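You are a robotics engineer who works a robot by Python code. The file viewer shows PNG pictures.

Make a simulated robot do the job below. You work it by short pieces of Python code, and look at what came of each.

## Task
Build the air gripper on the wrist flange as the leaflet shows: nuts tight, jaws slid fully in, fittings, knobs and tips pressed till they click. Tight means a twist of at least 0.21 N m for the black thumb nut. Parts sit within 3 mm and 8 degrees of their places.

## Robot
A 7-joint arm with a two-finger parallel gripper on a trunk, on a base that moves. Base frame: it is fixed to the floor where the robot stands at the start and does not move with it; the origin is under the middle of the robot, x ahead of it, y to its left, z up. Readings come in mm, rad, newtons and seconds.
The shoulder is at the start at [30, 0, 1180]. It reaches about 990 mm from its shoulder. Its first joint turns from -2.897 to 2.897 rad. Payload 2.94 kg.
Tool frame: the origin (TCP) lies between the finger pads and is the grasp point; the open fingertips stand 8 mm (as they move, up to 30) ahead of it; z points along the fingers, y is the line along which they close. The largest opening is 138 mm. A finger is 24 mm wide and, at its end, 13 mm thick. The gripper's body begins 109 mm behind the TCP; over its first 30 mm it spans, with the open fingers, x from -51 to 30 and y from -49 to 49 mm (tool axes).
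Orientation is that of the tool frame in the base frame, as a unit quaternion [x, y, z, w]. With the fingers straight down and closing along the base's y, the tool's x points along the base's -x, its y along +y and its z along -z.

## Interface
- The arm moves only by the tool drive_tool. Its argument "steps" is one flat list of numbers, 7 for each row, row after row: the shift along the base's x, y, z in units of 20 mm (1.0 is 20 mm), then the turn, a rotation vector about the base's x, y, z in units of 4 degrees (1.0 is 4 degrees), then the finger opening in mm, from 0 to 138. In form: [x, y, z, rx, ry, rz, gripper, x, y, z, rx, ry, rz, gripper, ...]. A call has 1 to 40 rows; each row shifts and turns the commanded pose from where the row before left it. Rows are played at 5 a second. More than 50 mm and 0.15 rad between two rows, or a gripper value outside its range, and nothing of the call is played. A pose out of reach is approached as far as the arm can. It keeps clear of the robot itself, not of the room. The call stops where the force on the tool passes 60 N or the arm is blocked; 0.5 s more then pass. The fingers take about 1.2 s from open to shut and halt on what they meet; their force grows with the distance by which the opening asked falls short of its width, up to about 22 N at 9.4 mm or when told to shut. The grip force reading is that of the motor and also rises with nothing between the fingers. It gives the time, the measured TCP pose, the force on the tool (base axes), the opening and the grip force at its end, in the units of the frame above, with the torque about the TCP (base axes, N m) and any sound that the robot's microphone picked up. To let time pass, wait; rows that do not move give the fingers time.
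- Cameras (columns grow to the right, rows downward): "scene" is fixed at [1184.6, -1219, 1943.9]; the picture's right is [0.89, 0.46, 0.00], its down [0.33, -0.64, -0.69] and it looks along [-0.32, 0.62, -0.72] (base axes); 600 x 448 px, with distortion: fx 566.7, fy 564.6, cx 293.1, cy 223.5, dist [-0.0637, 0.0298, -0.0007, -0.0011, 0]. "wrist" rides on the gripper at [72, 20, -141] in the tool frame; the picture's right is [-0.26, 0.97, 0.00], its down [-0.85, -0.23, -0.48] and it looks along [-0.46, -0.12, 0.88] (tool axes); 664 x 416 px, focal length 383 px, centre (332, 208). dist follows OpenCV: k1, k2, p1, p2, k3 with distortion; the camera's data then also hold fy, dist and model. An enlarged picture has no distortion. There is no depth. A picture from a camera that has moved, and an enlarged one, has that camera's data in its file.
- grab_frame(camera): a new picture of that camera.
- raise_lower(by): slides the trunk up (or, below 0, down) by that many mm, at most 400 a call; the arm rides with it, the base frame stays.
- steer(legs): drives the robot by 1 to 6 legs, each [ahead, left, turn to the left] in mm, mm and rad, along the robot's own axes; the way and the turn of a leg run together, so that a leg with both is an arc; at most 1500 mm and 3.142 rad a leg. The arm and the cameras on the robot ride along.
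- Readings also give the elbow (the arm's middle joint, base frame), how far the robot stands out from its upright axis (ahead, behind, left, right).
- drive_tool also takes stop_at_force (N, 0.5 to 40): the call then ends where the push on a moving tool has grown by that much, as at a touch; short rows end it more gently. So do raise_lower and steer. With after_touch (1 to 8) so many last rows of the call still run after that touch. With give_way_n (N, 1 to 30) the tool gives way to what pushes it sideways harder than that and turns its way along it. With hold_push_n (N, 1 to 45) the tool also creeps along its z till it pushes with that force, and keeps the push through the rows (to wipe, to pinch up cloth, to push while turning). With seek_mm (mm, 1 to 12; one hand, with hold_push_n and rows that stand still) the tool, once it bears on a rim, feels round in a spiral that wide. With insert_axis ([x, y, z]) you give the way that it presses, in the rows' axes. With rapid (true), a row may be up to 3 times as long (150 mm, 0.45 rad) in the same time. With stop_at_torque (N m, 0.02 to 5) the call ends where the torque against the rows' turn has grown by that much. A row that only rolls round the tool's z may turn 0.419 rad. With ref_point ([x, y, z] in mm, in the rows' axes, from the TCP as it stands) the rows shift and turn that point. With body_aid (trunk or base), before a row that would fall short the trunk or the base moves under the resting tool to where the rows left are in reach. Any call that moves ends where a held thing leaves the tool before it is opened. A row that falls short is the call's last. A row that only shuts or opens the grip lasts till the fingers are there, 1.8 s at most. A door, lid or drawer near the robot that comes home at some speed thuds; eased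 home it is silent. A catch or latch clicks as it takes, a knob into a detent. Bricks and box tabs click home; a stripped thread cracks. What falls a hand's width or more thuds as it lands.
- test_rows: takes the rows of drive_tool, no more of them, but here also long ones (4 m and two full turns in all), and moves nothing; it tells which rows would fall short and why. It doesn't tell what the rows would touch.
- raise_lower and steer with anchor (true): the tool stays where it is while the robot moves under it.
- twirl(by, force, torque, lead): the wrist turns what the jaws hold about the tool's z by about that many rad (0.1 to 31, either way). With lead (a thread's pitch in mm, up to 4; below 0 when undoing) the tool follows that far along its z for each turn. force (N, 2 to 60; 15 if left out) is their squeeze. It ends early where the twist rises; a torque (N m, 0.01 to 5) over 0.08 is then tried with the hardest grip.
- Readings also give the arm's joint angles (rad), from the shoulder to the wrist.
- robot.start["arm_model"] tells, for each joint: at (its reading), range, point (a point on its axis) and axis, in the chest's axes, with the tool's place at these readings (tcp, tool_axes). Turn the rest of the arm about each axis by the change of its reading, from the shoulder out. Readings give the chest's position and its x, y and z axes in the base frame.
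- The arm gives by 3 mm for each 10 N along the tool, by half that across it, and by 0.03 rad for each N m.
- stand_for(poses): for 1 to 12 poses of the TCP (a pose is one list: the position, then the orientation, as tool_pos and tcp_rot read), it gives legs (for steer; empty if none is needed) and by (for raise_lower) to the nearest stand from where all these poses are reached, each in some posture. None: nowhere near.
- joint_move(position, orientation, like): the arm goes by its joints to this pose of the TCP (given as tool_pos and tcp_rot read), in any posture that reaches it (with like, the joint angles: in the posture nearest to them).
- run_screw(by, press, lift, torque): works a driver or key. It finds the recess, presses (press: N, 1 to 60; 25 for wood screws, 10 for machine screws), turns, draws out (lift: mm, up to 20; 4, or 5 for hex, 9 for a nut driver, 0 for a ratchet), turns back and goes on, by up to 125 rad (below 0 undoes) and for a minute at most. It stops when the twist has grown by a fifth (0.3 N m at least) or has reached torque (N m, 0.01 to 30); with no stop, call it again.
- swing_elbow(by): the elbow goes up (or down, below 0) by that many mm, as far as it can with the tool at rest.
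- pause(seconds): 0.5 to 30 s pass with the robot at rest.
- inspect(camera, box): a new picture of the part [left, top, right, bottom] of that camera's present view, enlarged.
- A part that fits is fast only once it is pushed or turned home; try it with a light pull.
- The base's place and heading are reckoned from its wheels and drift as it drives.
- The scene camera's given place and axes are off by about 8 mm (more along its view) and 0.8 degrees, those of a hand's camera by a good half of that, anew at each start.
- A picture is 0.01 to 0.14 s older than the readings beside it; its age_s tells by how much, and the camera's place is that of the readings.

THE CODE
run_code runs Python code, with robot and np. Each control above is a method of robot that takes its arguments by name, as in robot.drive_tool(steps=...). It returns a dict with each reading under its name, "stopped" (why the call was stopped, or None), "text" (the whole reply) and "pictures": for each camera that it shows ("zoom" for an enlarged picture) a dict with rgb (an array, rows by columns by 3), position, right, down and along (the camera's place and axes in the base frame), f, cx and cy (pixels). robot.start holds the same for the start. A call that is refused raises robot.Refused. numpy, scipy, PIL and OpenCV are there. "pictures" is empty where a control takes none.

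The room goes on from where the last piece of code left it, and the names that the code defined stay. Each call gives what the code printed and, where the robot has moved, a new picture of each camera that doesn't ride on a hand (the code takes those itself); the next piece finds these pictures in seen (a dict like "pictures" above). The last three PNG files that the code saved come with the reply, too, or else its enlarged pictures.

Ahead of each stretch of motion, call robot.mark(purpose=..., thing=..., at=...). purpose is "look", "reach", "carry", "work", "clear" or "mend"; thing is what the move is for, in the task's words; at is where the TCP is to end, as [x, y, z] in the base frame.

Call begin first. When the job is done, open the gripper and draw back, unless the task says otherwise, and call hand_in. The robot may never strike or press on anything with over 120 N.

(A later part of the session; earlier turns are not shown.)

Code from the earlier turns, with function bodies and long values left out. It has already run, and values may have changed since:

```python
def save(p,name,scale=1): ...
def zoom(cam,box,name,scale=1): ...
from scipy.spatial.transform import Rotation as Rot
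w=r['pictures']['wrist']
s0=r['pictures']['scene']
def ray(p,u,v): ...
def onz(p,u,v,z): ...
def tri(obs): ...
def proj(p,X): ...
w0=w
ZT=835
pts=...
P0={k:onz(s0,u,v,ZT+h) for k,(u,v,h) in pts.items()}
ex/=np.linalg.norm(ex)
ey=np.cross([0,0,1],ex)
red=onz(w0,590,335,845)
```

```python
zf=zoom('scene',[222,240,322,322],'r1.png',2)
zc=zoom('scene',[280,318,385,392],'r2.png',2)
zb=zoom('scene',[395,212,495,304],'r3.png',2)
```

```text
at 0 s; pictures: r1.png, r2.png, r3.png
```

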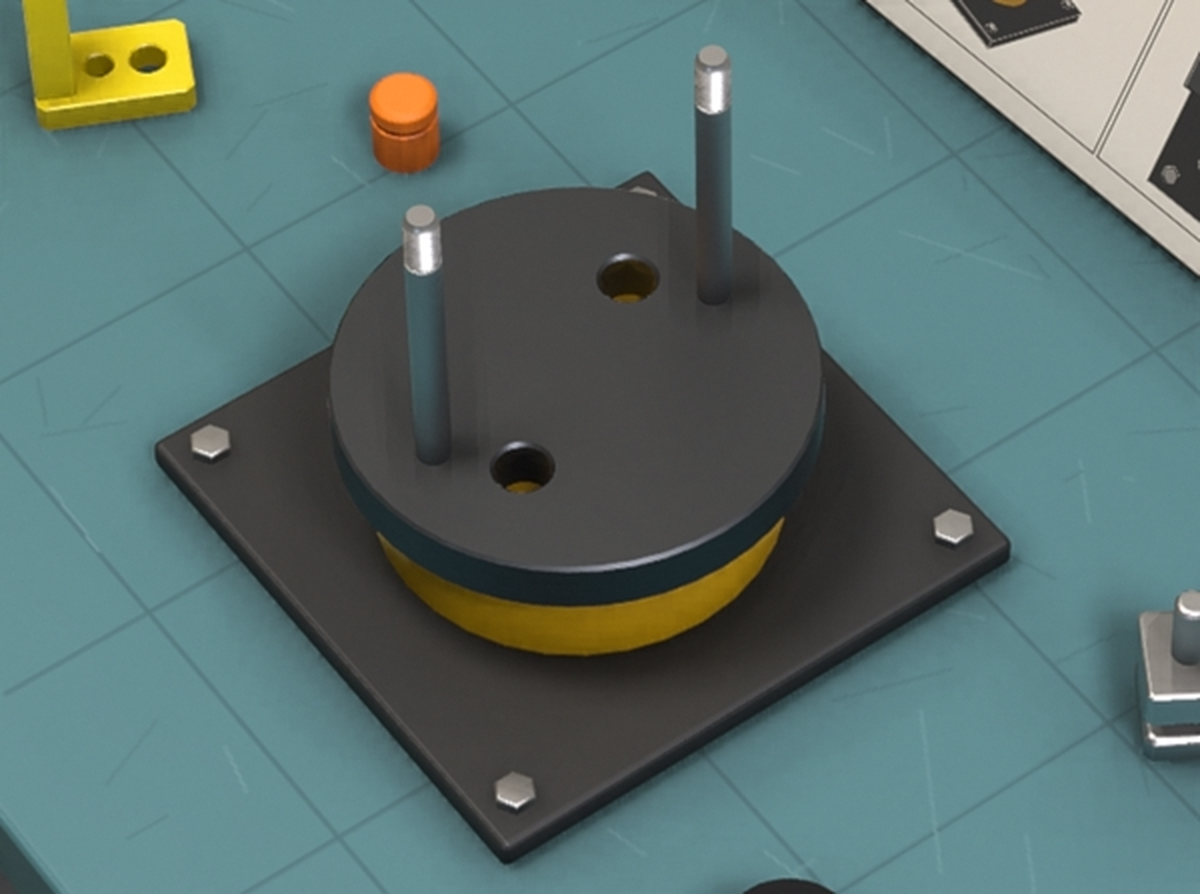

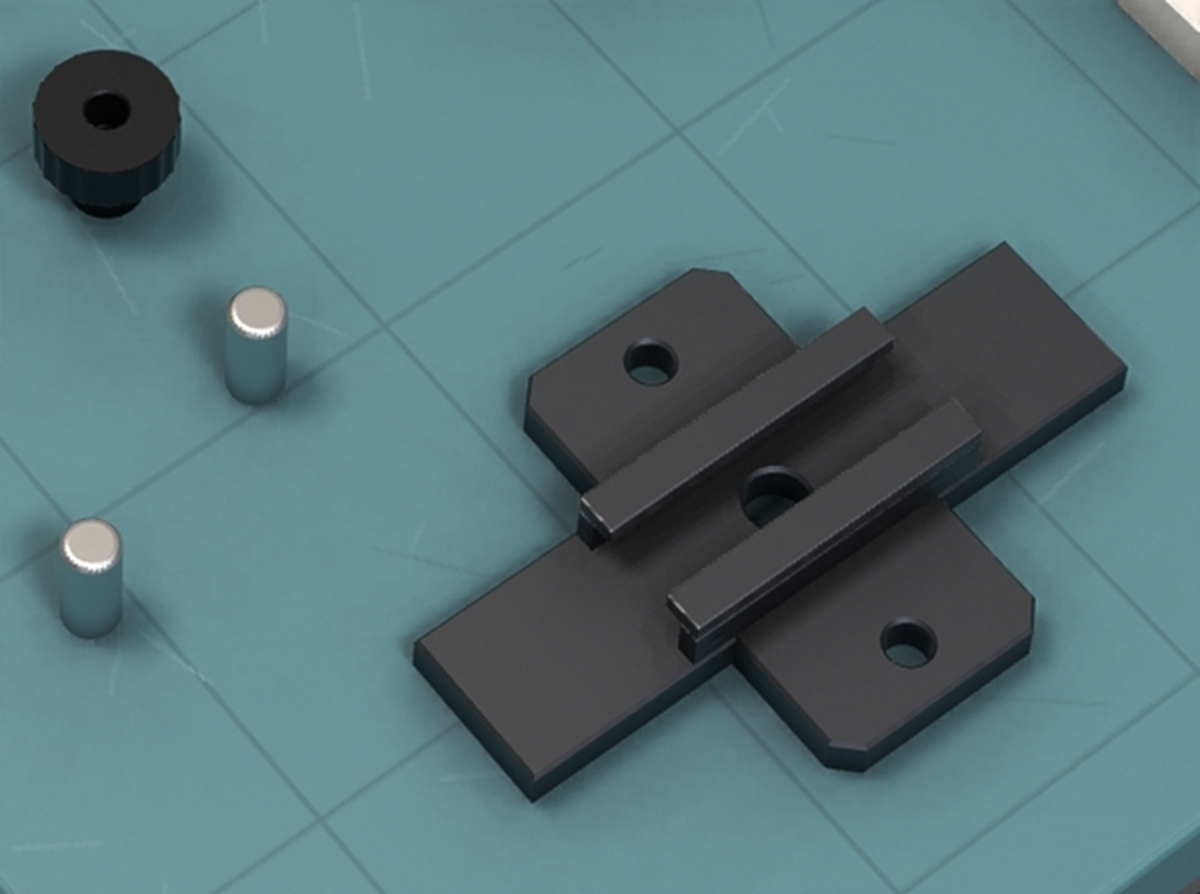

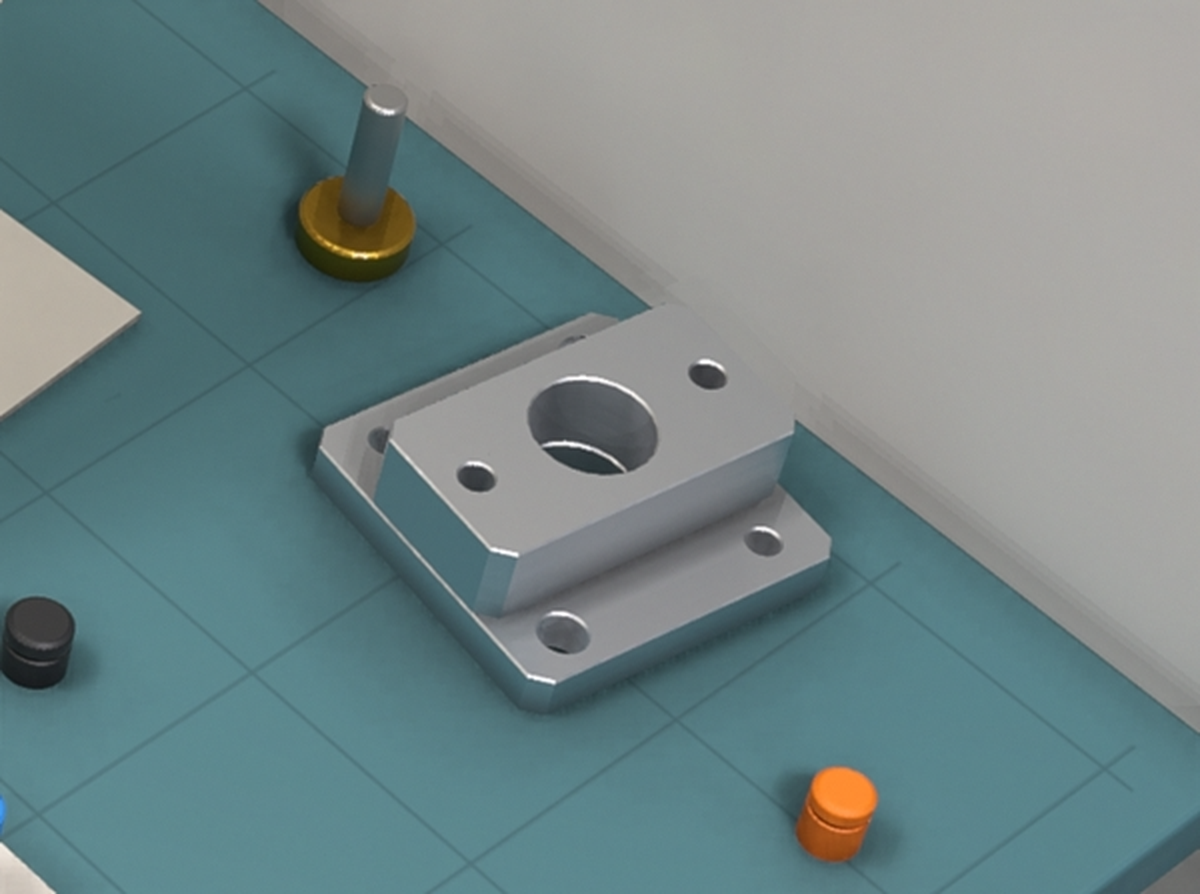

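```python
zk=zoom('scene',[345,268,435,348],'r1.png',2)
zj=zoom('scene',[275,280,355,345],'r2.png',2)
zl=zoom('scene',[172,190,272,265],'r3.png',2)
```

```text
at 0 s; pictures: r1.png, r2.png, r3.png
```

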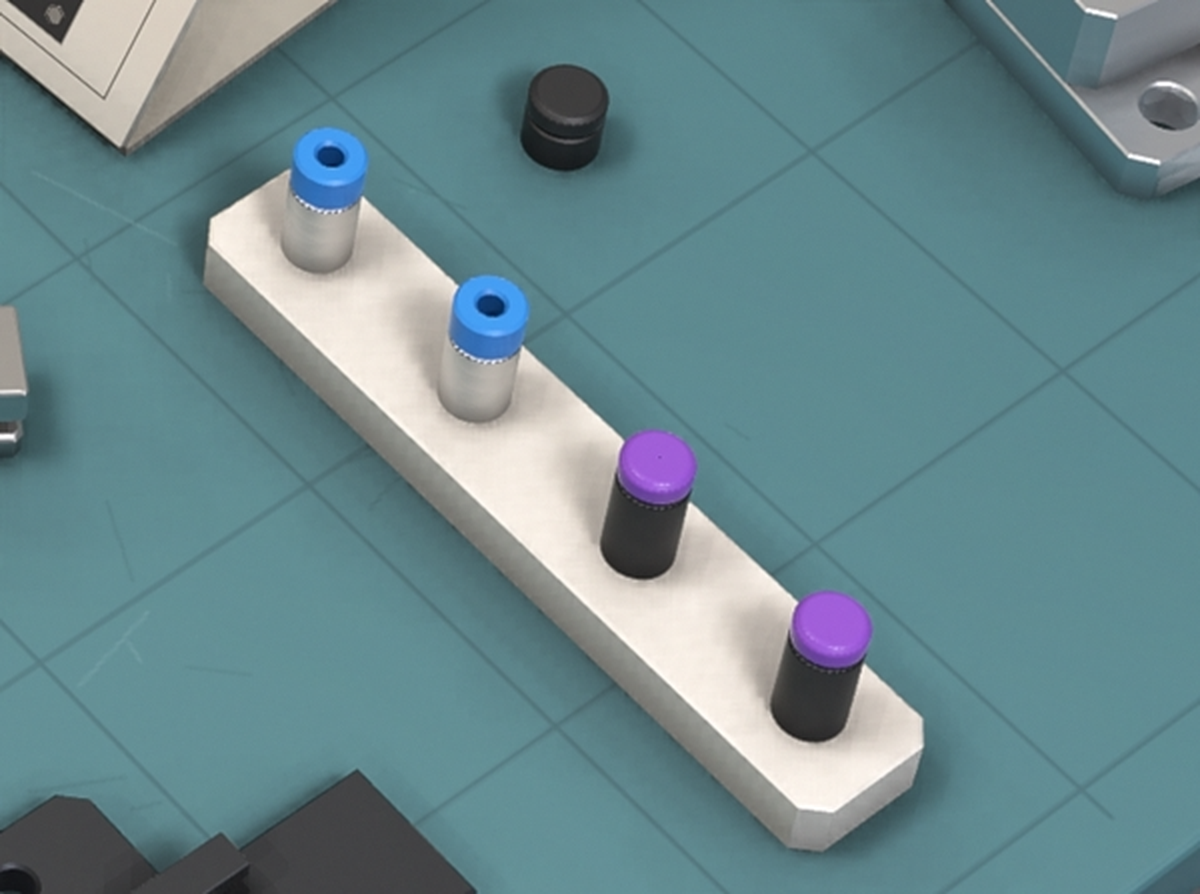

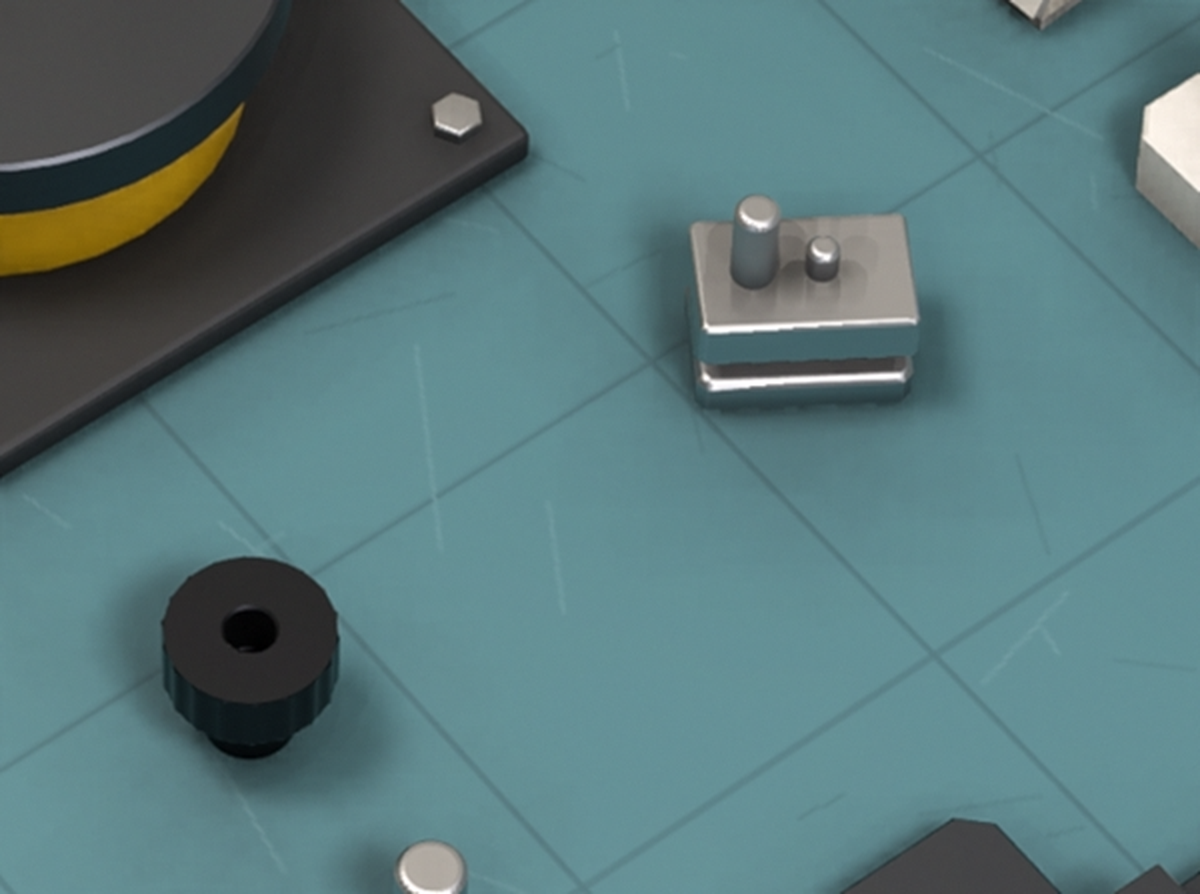

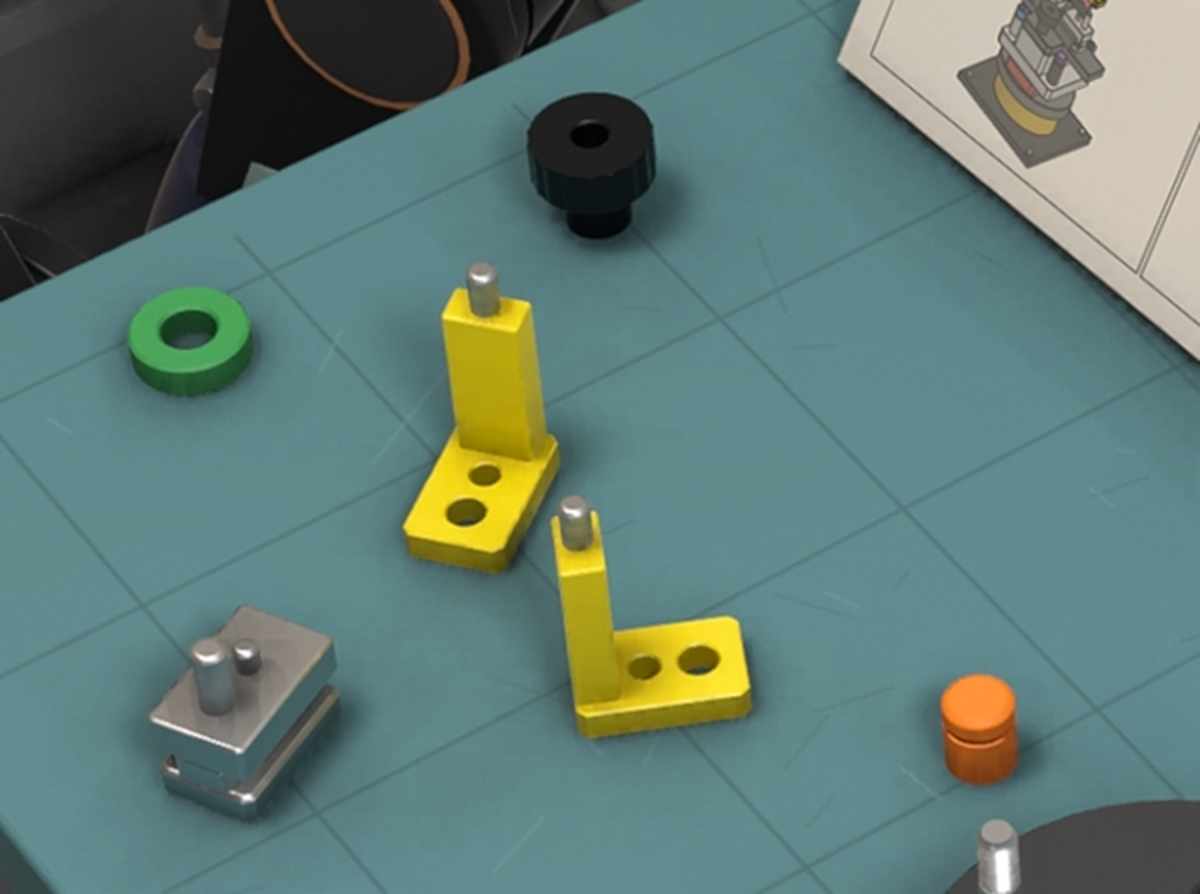

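```python
def Z(p,u,v,z,s=2): return onz(p,(u+0.5)/s-0.5,(v+0.5)/s-0.5,z)
def height(p,base,top,zb,s=2):
    B=Z(p,*base,zb,s); o,d=ray(p,(top[0]+.5)/s-.5,(top[1]+.5)/s-.5)
    t=((B-o)[:2]@d[:2])/(d[:2]@d[:2]); T=o+d*t
    return B.round(1),(T-B).round(1)
O=P0['cornerFL']
def tb(X): return np.array([(X-O)@ex,(X-O)@ey,X[2]]).round(1)
# grid
g=[Z(zc,678,131,835),Z(zc,385,326,835),Z(zc,318,821,835),Z(zc,900,892,835),Z(zc,1196,674,835)]
print([tb(x) for x in g])
# flange
cs=[Z(zf,u,v,841) for u,v in [(155,449),(508,849),(1010,545),(648,171)]]
print([tb(c) for c in cs]); C=np.mean(cs,0);print('C',C,tb(C))
for zt in (870,875,880,885):
    h1,h2=Z(zf,522,467,zt),Z(zf,628,278,zt); s1,s2=Z(zf,433,452,zt),Z(zf,714,292,zt)
    print(zt,tb(h1),tb(h2),tb((h1+h2)/2),tb(s1),tb(s2),np.linalg.norm(s1-s2))
print('stud',height(zf,(433,452),(421,215),880),height(zf,(714,292),(713,56),880))
print('flange dia',np.linalg.norm(Z(zf,331,385,880)-Z(zf,822,370,880)),'hole',np.linalg.norm(Z(zf,490,467,880)-Z(zf,555,467,880)),'stud',np.linalg.norm(Z(zf,416,452,880)-Z(zf,450,452,880)))
print('dowel',height(zc,(256,380),(258,311),835),height(zc,(91,613),(91,543),835),np.linalg.norm(Z(zc,226,380,835)-Z(zc,286,380,835)))
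print('nut',height(zc,(106,192),(106,109),835),np.linalg.norm(Z(zc,33,112,862)-Z(zc,180,112,862)))
print('piston',height(zb,(353,242),(385,98),835),np.linalg.norm(Z(zb,299,217,845)-Z(zb,415,217,845)))
print('tip',height(zb,(831,834),(843,792),835),np.linalg.norm(Z(zb,810,792,853)-Z(zb,877,796,853)))
print('body',height(zb,(540,712),(540,680),835),height(zb,(490,615),(504,553),847))
for z in (835,):
    print('leaf',[tb(onz(s0,u,v,835)) for u,v in [(242.5,195),(347.5,280),(398,244)]])
# leaflet top corners: lie over the side edges
for (u,v),b in [((281,99),(242.5,195)),((401.5,175.5),(347.5,280))]:
    a=onz(s0,242.5,195,835);c=onz(s0,347.5,280,835);n=(c-a)/np.linalg.norm(c-a);B=onz(s0,*b,835);o,d=ray(s0,u,v);t=((B-o)@n)/(d@n);print('top',tb(o+d*t),(o+d*t).round())
print('other table',[tb(onz(s0,425,381,z)) for z in (700,750,800,835)],[tb(onz(s0,516,310,z)) for z in (700,750,800,835)])
```

```text
[array([559.8, 205.6, 835. ]), array([559.1, 129.6, 835. ]), array([634.5,  52.7, 835. ]), array([711.3, 129.6, 835. ]), array([712.3, 204.3, 835. ])]
[array([296.1,  78.5, 841. ]), array([433.9,  79.3, 841. ]), array([435.7, 216.1, 841. ]), array([297., 217., 841.])]
C [ 739.9210797  -487.85390184  841.        ] [365.7 147.7 841. ]
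870 [370.2 129.6 870. ] [340.6 180.2 870. ] [355.4 154.9 870. ] [354.8 116.3 870. ] [355.8 193.2 870. ] 76.89447619248779
875 [373.5 127.5 875. ] [344.  177.8 875. ] [358.8 152.6 875. ] [358.1 114.3 875. ] [359.2 190.8 875. ] 76.53646112501177
880 [376.8 125.3 880. ] [347.5 175.4 880. ] [362.1 150.4 880. ] [361.5 112.2 880. ] [362.5 188.4 880. ] 76.17844605753591
885 [380.1 123.2 885. ] [350.9 173.1 885. ] [365.5 148.1 885. ] [364.9 110.2 885. ] [365.9 186.  885. ] 75.82043099005989
stud (array([ 721.1, -518.3,  880. ]), array([ 1. ,  0.7, 80.1])) (array([ 754.3, -449.7,  880. ]), array([ 0.8,  0.4, 79.4]))
flange dia 108.94267068191999 hole 14.242454784272288 stud 7.465927342996306
dowel (array([ 890.3, -609. ,  835. ]), array([ 0.1,  0. , 25.1])) (array([ 885.4, -669.2,  835. ]), array([ 0.1,  0.1, 26. ])) 11.835879389976327
nut (array([ 843.8, -584.2,  835. ]), array([ 0.1,  0.1, 29.7])) 29.26128027282109
piston (array([1012.6, -157. ,  835. ]), array([-0.6, -0.1, 57.1])) 32.02614391106961
tip (array([1184.7, -295.4,  835. ]), array([-0.8, -0. , 17. ])) 16.458759149663347
body (array([1108.2, -291.9,  835. ]), array([-2.3, -0.2, 12.1])) (array([1088.1, -277.4,  847. ]), array([-0.9, -0.1, 24.7]))
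leaf [array([ 48.5, 278.9, 835. ]), array([464.7, 313. , 835. ]), array([454.9, 498.5, 835. ])]
top [  36.1  430.2 1091.5] [ 561.  -92. 1091.]
top [ 452.3  464.7 1090.8] [ 953. -237. 1091.]
other table [array([740.3, 334.2, 700. ]), array([753.9, 307.7, 750. ]), array([767.5, 281.1, 800. ]), array([777. , 262.5, 835. ])] [array([745.1, 682.5, 700. ]), array([758.5, 641.9, 750. ]), array([771.8, 601.4, 800. ]), array([781.2, 573. , 835. ])]
at 0 s; pictures: none, as the robot has not moved
```

```python
import time
for n,(u,v) in {'FLleg foot a':(308,99),'FLleg foot b':(319,100),'RLleg foot a':(459,131),'RLleg foot b':(464,125),'wall a':(438,236),'wall b':(527,10)}.items():
    print(n,tb(onz(w0,u,v,0)))
print('FL foot scene',tb(onz(s0,197,388,0)),tb(onz(s0,206,384,0)))
AM=robot.start['arm_model']
q0=np.array(AM['at']);PT=np.array(AM['point'],float);AX=np.array(AM['axis'],float);AX/=np.linalg.norm(AX,axis=1)[:,None];RNG=np.array(AM['range'])
def fk(q):
    R=np.eye(3);t=np.zeros(3);pts=[]
    for i in range(7):
        pts.append(R@PT[i]+t)
        Ri=Rot.from_rotvec(AX[i]*(q[i]-q0[i])).as_matrix()
        t=t+R@(PT[i]-Ri@PT[i]);R=R@Ri
    return R@np.array(AM['tcp'])+t,R@np.array(AM['tool_axes']).T,np.array(pts)
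for q4 in (0.035,0.2,0.4,0.6,2.565):
    q=q0.copy();q[3]=q4;p,R,pts=fk(q);print(q4,np.linalg.norm(pts[5]-pts[1]))
zz=zoom('wrist',[270,80,500,260],'w1.png',2)
print(robot.test_rows(steps=[10,0,-10,0,0,0,60])['text'])
```

```text
FLleg foot a [-2.8 19.7  0. ]
FLleg foot b [-5.9 56.5  0. ]
RLleg foot a [ 15.7 554.3   0. ]
RLleg foot b [ -7.7 564.4   0. ]
wall a [445.6 612.6   0. ]
wall b [-378.9  634.3    0. ]
FL foot scene [50.3  7.4  0. ] [56.4 43.   0. ]
0.035 711.0534113423254
0.2 713.2460908897461
0.4 709.4015856076319
0.6 698.4704030006635
2.565 267.5899326985747
every row is in reach
at 0 s; pictures: scene, w1.png
```

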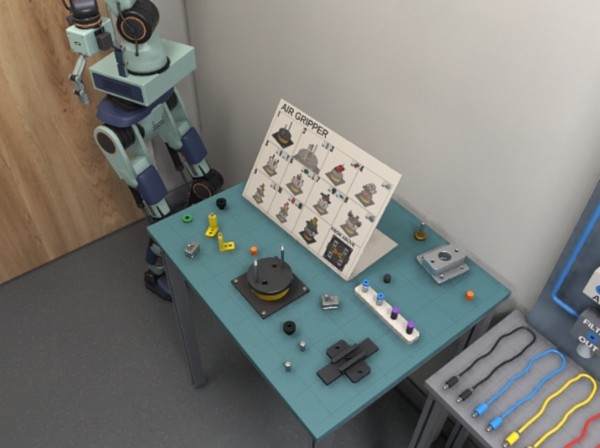

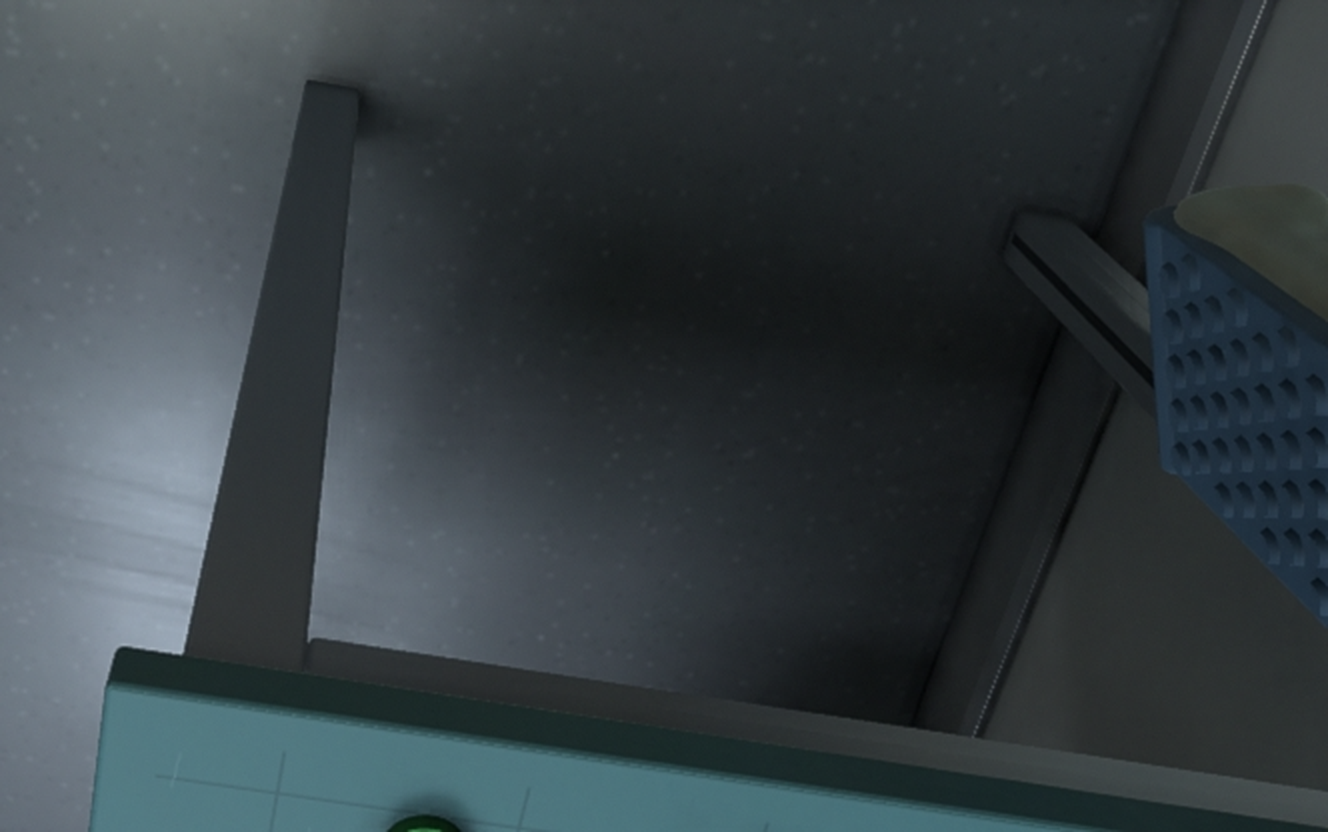

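```python
last=robot.start
def T2B(x,y,z=0): 
    X=O+ex*x+ey*y; return np.array([X[0],X[1],z])
TH=np.arctan2(ex[1],ex[0])
def leg_to(xy,head,cur=None):
    x,y,h=cur if cur is not None else last['robot x, y, heading']
    th=(head-h+np.pi)%(2*np.pi)-np.pi
    d=np.array(xy[:2])-[x,y]; a=-(h+th/2); v=np.array([[np.cos(a),-np.sin(a)],[np.sin(a),np.cos(a)]])@d/np.sinc(th/2/np.pi)
    return [float(v[0]),float(v[1]),float(th)]
tgt=T2B(-305,292); L=leg_to(tgt,TH); print(tgt,L)
robot.mark(purpose='reach',thing='dowel pin',at=[220,-420,1161])
last=robot.steer(legs=[L]); print(last['text'])
r=robot.grab_frame(camera='wrist'); w1=r['pictures']['wrist']; save(w1,'w.png',2)
```

```text
[193.35626168 -73.28685981   0.        ] [206.3086912698485, -33.058659295628814, -0.4390330305888188]
time_s: 1.9
tool_pos: [210.8, -430.0, 1160.1]
tcp_rot: [0.219, 0.976, 0.0, 0.0]
wrist_force: [-0.6, -0.9, 0.3]
moment: [-0.01, 0.0, 0.0]
opening: 138.0
gripper_force: 0.0
joint angles: [-0.403, -0.457, -1.248, 2.058, -0.454, 1.271, -0.667]
elbow: [70.5, -113.5, 1507.0]
trunk travel left (down, up): [-400.0, 54.0]
robot x, y, heading: [194.6, -77.4, -0.44]
stands out: [283.0, 283.0, 283.0, 406.0]
chest position: [196.1, -75.2, 1180.0]
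chest axes: [[0.9039, -0.4278, -0.0002], [0.4278, 0.9039, 0.0001], [0.0002, -0.0002, 1.0]]
at 2 s; pictures: scene, w.png
```

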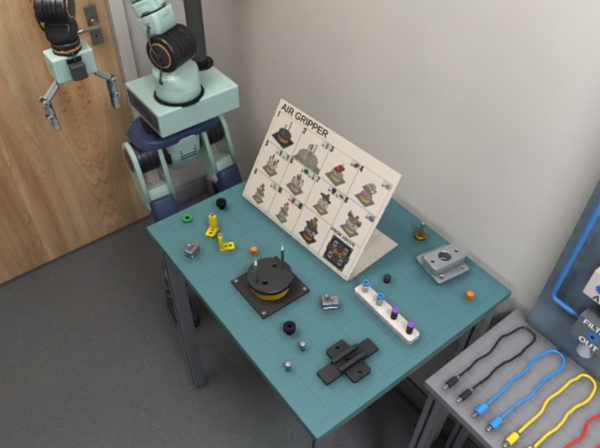

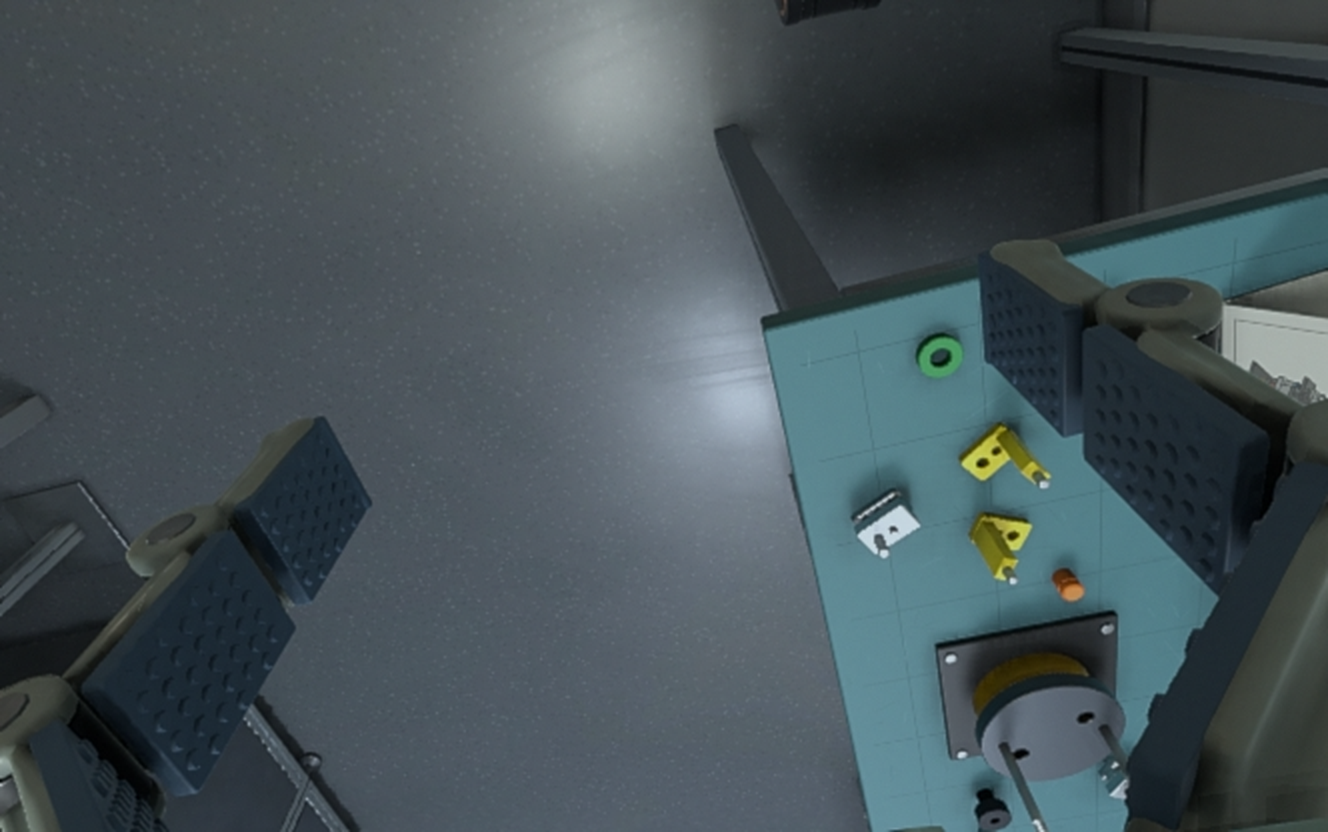

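```python
zz=zoom('wrist',[0,180,240,416],'w1.png',2)
for n,(u,v) in {'leg1':(24,204),'corner':(40,241),'leg2':(39,266),'e1':(124,352),'e2':(176,415),'foot':(156,381)}.items():
    print(n,tb(onz(w1,u,v,0)),tb(onz(w1,u,v,200)))
for n,(u,v) in {'FLleg a':(357,65),'FLleg b':(368,62),'RL a':(531,15),'RL b':(530,30),'wall':(550,50)}.items(): print(n,tb(onz(w1,u,v,0)))
print('corner',tri([(w0,265.5,228),(w1,381.5,166)]),'ring',tri([(w0,333,267),(w1,469.5,178.5)]))
print('scene floor coverage',[tb(onz(s0,u,v,0)) for u,v in [(0,447),(0,290),(300,447),(150,447)]])
zs=zoom('scene',[90,40,290,330],'s1.png',2)
```

```text
leg1 [  137.6 -1327.6     0. ] [   84.2 -1124.2   200. ]
corner [  301.1 -1372.7     0. ] [  222.7 -1162.3   200. ]
leg2 [  409. -1454.     0.] [  314.  -1231.1   200. ]
e1 [  966.8 -1374.5     0. ] [  786.1 -1163.8   200. ]
e2 [ 1481.9 -1353.1     0. ] [ 1222.1 -1145.8   200. ]
foot [ 1199.8 -1325.5     0. ] [  983.3 -1122.4   200. ]
FLleg a [-14.3  26.1   0. ]
FLleg b [-13.8  62.3   0. ]
RL a [-13.8 569.5   0. ]
RL b [ 28.  565.4   0. ]
wall [103.9 624.7   0. ]
corner (array([ 330.10642553, -450.17572063,  863.30180455]), [0.1, 0.1]) ring (array([ 406.55605944, -376.67471781,  877.20065683]), [0.0, 0.0])
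scene floor coverage [array([-168.6, -664.9,    0. ]), array([-866. , -439.8,    0. ]), array([462. , 175.4,   0. ]), array([ 146.6, -240.7,    0. ])]
at 2 s; pictures: w1.png, s1.png
```

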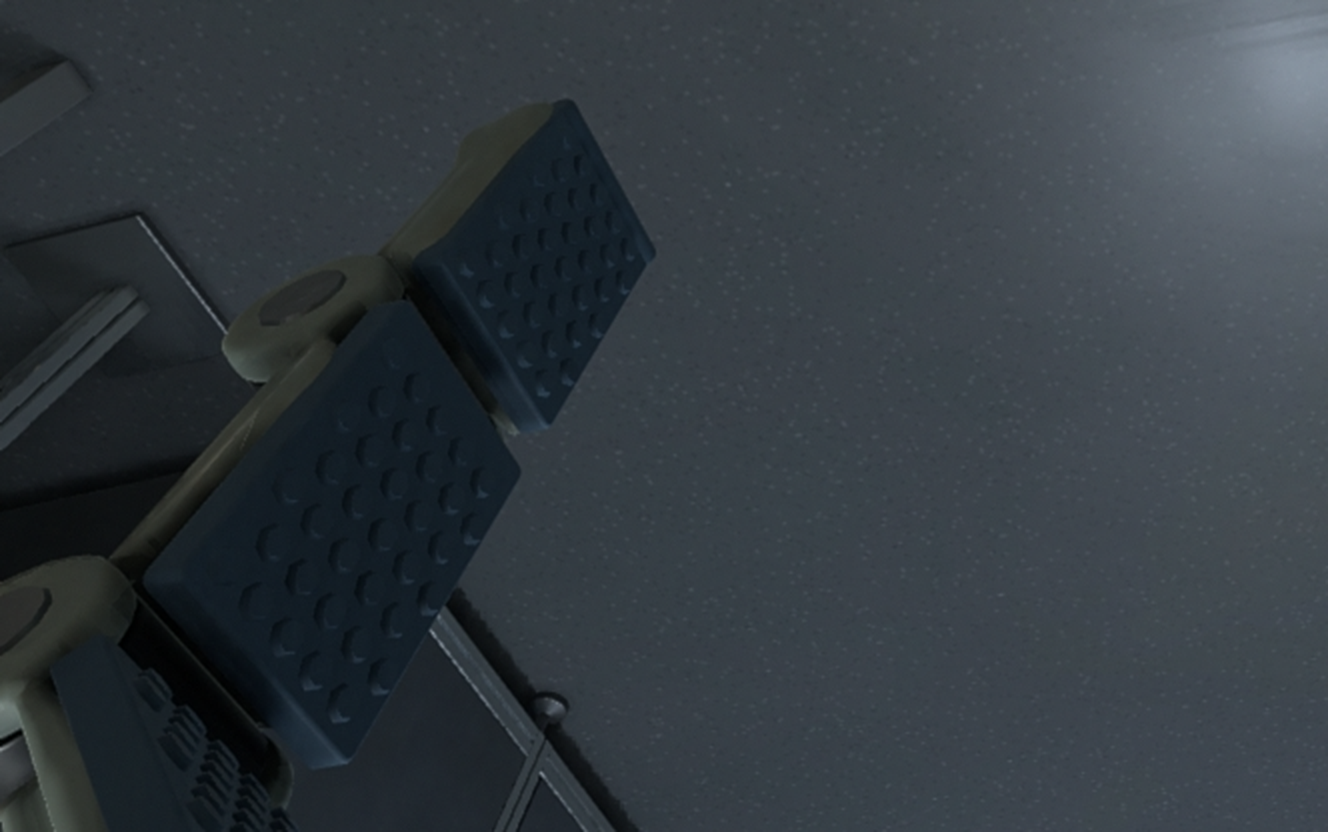

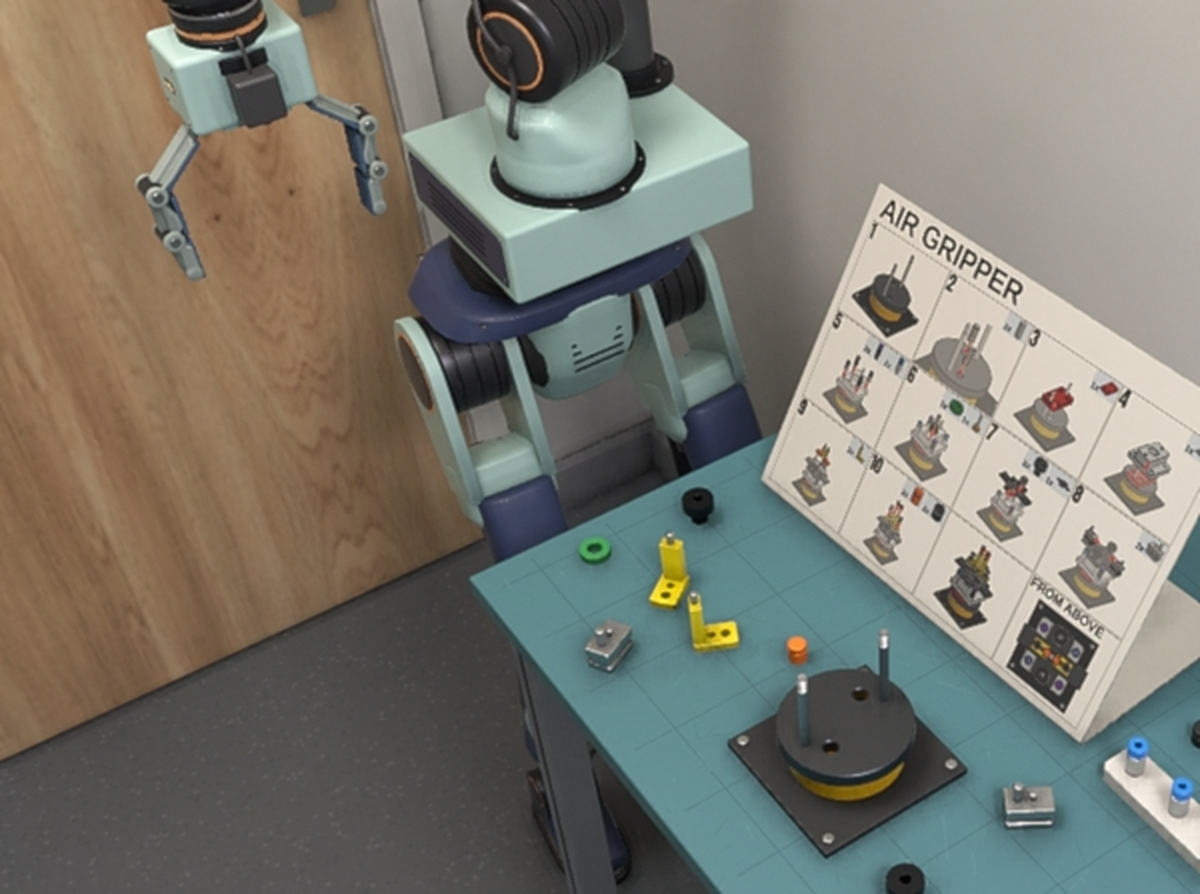

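```python
t0=last['time_s']
last=robot.steer(legs=[[95,5,0]]); print(last['text'],last['time_s']-t0)
r=robot.grab_frame(camera='wrist'); w2=r['pictures']['wrist']; save(w2,'w.png',2)
print(tb(np.array([*last['robot x, y, heading'][:2],0])))
```

```text
time_s: 3.3
tool_pos: [298.1, -464.9, 1161.6]
tcp_rot: [0.22, 0.976, 0.0, 0.0]
wrist_force: [-0.1, 0.3, 0.6]
moment: [0.0, 0.01, -0.03]
opening: 138.0
gripper_force: 0.1
joint angles: [-0.403, -0.457, -1.248, 2.058, -0.454, 1.271, -0.667]
elbow: [157.6, -149.5, 1508.9]
trunk travel left (down, up): [-400.0, 54.0]
robot x, y, heading: [280.8, -113.9, -0.443]
stands out: [283.0, 283.0, 283.0, 406.0]
chest position: [281.5, -112.1, 1179.9]
chest axes: [[0.9034, -0.4287, -0.0003], [0.4287, 0.9034, -0.0001], [0.0003, -0.0001, 1.0]] 1.4
[-208.6  292.2    0. ]
at 3 s; pictures: scene, w.png
```

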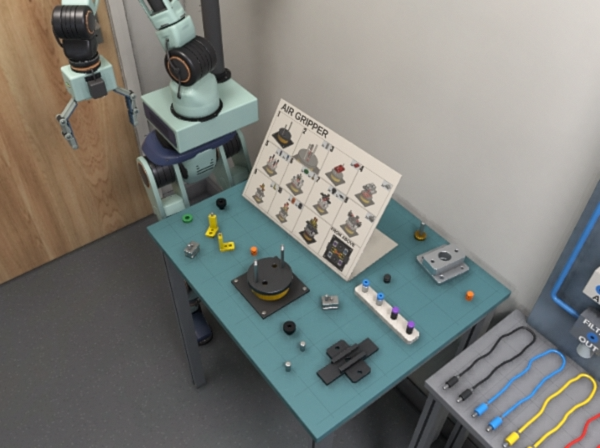

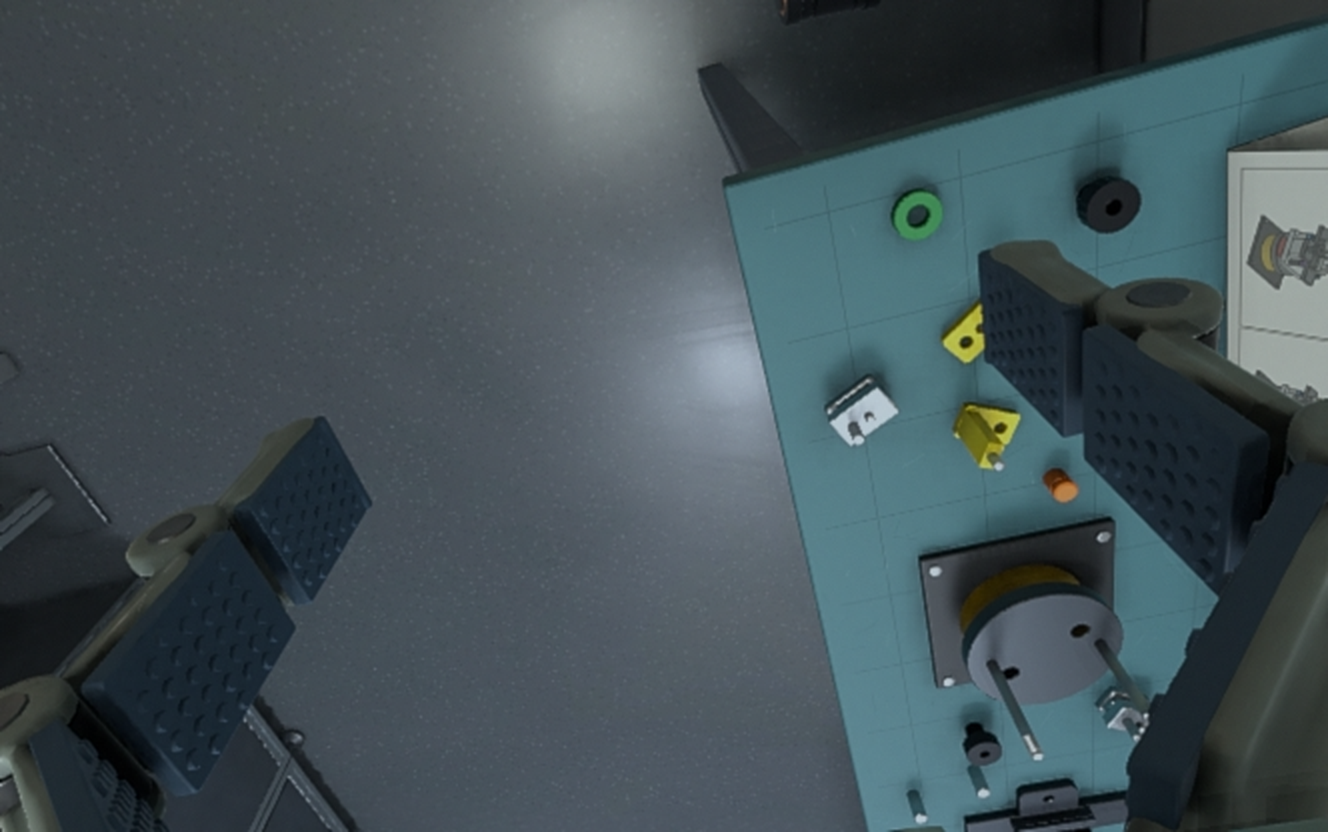

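```python
for w in (w0,w1,w2): print(w['position'],w['right'],w['down'],w['along'],w['f'])
print(r['text']); print({k:v for k,v in r.items() if k not in('pictures','text')})
r=robot.grab_frame(camera='wrist'); print(r['pictures']['wrist']['position'])
a=robot.inspect(camera='wrist',box=[440,250,606,354])['pictures']['zoom']; print({k:v for k,v in a.items() if k!='rgb'},a['rgb'].shape); save(a,'w1.png',2)
a=robot.inspect(camera='wrist',box=[0,0,332,208])['pictures']['zoom']; print({k:v for k,v in a.items() if k!='rgb'},a['rgb'].shape)
a=robot.inspect(camera='wrist',box=[332,208,664,416])['pictures']['zoom']; print({k:v for k,v in a.items() if k!='rgb'},a['rgb'].shape)
t=time.time();a=robot.inspect(camera='wrist',box=[332,208,664,416]);print(time.time()-t)
print(tb(onz(w2,362,95,835)),tb(onz(w1,381.5,166,835)),tb(onz(w0,265.5,228,835)))
```

```text
[  94.6 -292.9 1303.6] [ 0.2618  0.9651 -0.0013] [ 0.8493 -0.2297  0.4754] [ 0.4585 -0.1256 -0.8798] 382.9
[ 154.8 -380.7 1302.3] [ 6.485e-01  7.612e-01 -5.000e-04] [ 0.6698 -0.5704  0.4755] [ 0.3616 -0.3086 -0.8798] 382.9
[ 239.9 -416.8 1302.6] [ 0.6503  0.7597 -0.0015] [ 0.6684 -0.5713  0.4764] [ 0.361  -0.3107 -0.8792] 382.9
taken
{'stopped': None, 'taken': ''}
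[ 239.9 -416.8 1302.6]
{'position': array([ 239.9, -416.8, 1302.6]), 'right': array([ 0.6503,  0.7597, -0.0015]), 'down': array([ 0.6684, -0.5713,  0.4764]), 'along': array([ 0.361 , -0.3107, -0.8792]), 'f': 1531.7, 'cx': -432.0, 'cy': -168.0, 'age_s': 0.037} (416, 664, 3)
{'position': array([ 239.9, -416.8, 1302.6]), 'right': array([ 0.6503,  0.7597, -0.0015]), 'down': array([ 0.6684, -0.5713,  0.4764]), 'along': array([ 0.361 , -0.3107, -0.8792]), 'f': 765.9, 'cx': 664.0, 'cy': 416.0, 'age_s': 0.037} (416, 664, 3)
{'position': array([ 239.9, -416.8, 1302.6]), 'right': array([ 0.6503,  0.7597, -0.0015]), 'down': array([ 0.6684, -0.5713,  0.4764]), 'along': array([ 0.361 , -0.3107, -0.8792]), 'f': 765.9, 'cx': 0.0, 'cy': 0.0, 'age_s': 0.037} (416, 664, 3)
0.5478034019470215
[-12.2   7.8 835. ] [ -9.5   9.  835. ] [ -3.5   5.8 835. ]
at 3 s; pictures: w1.png
```

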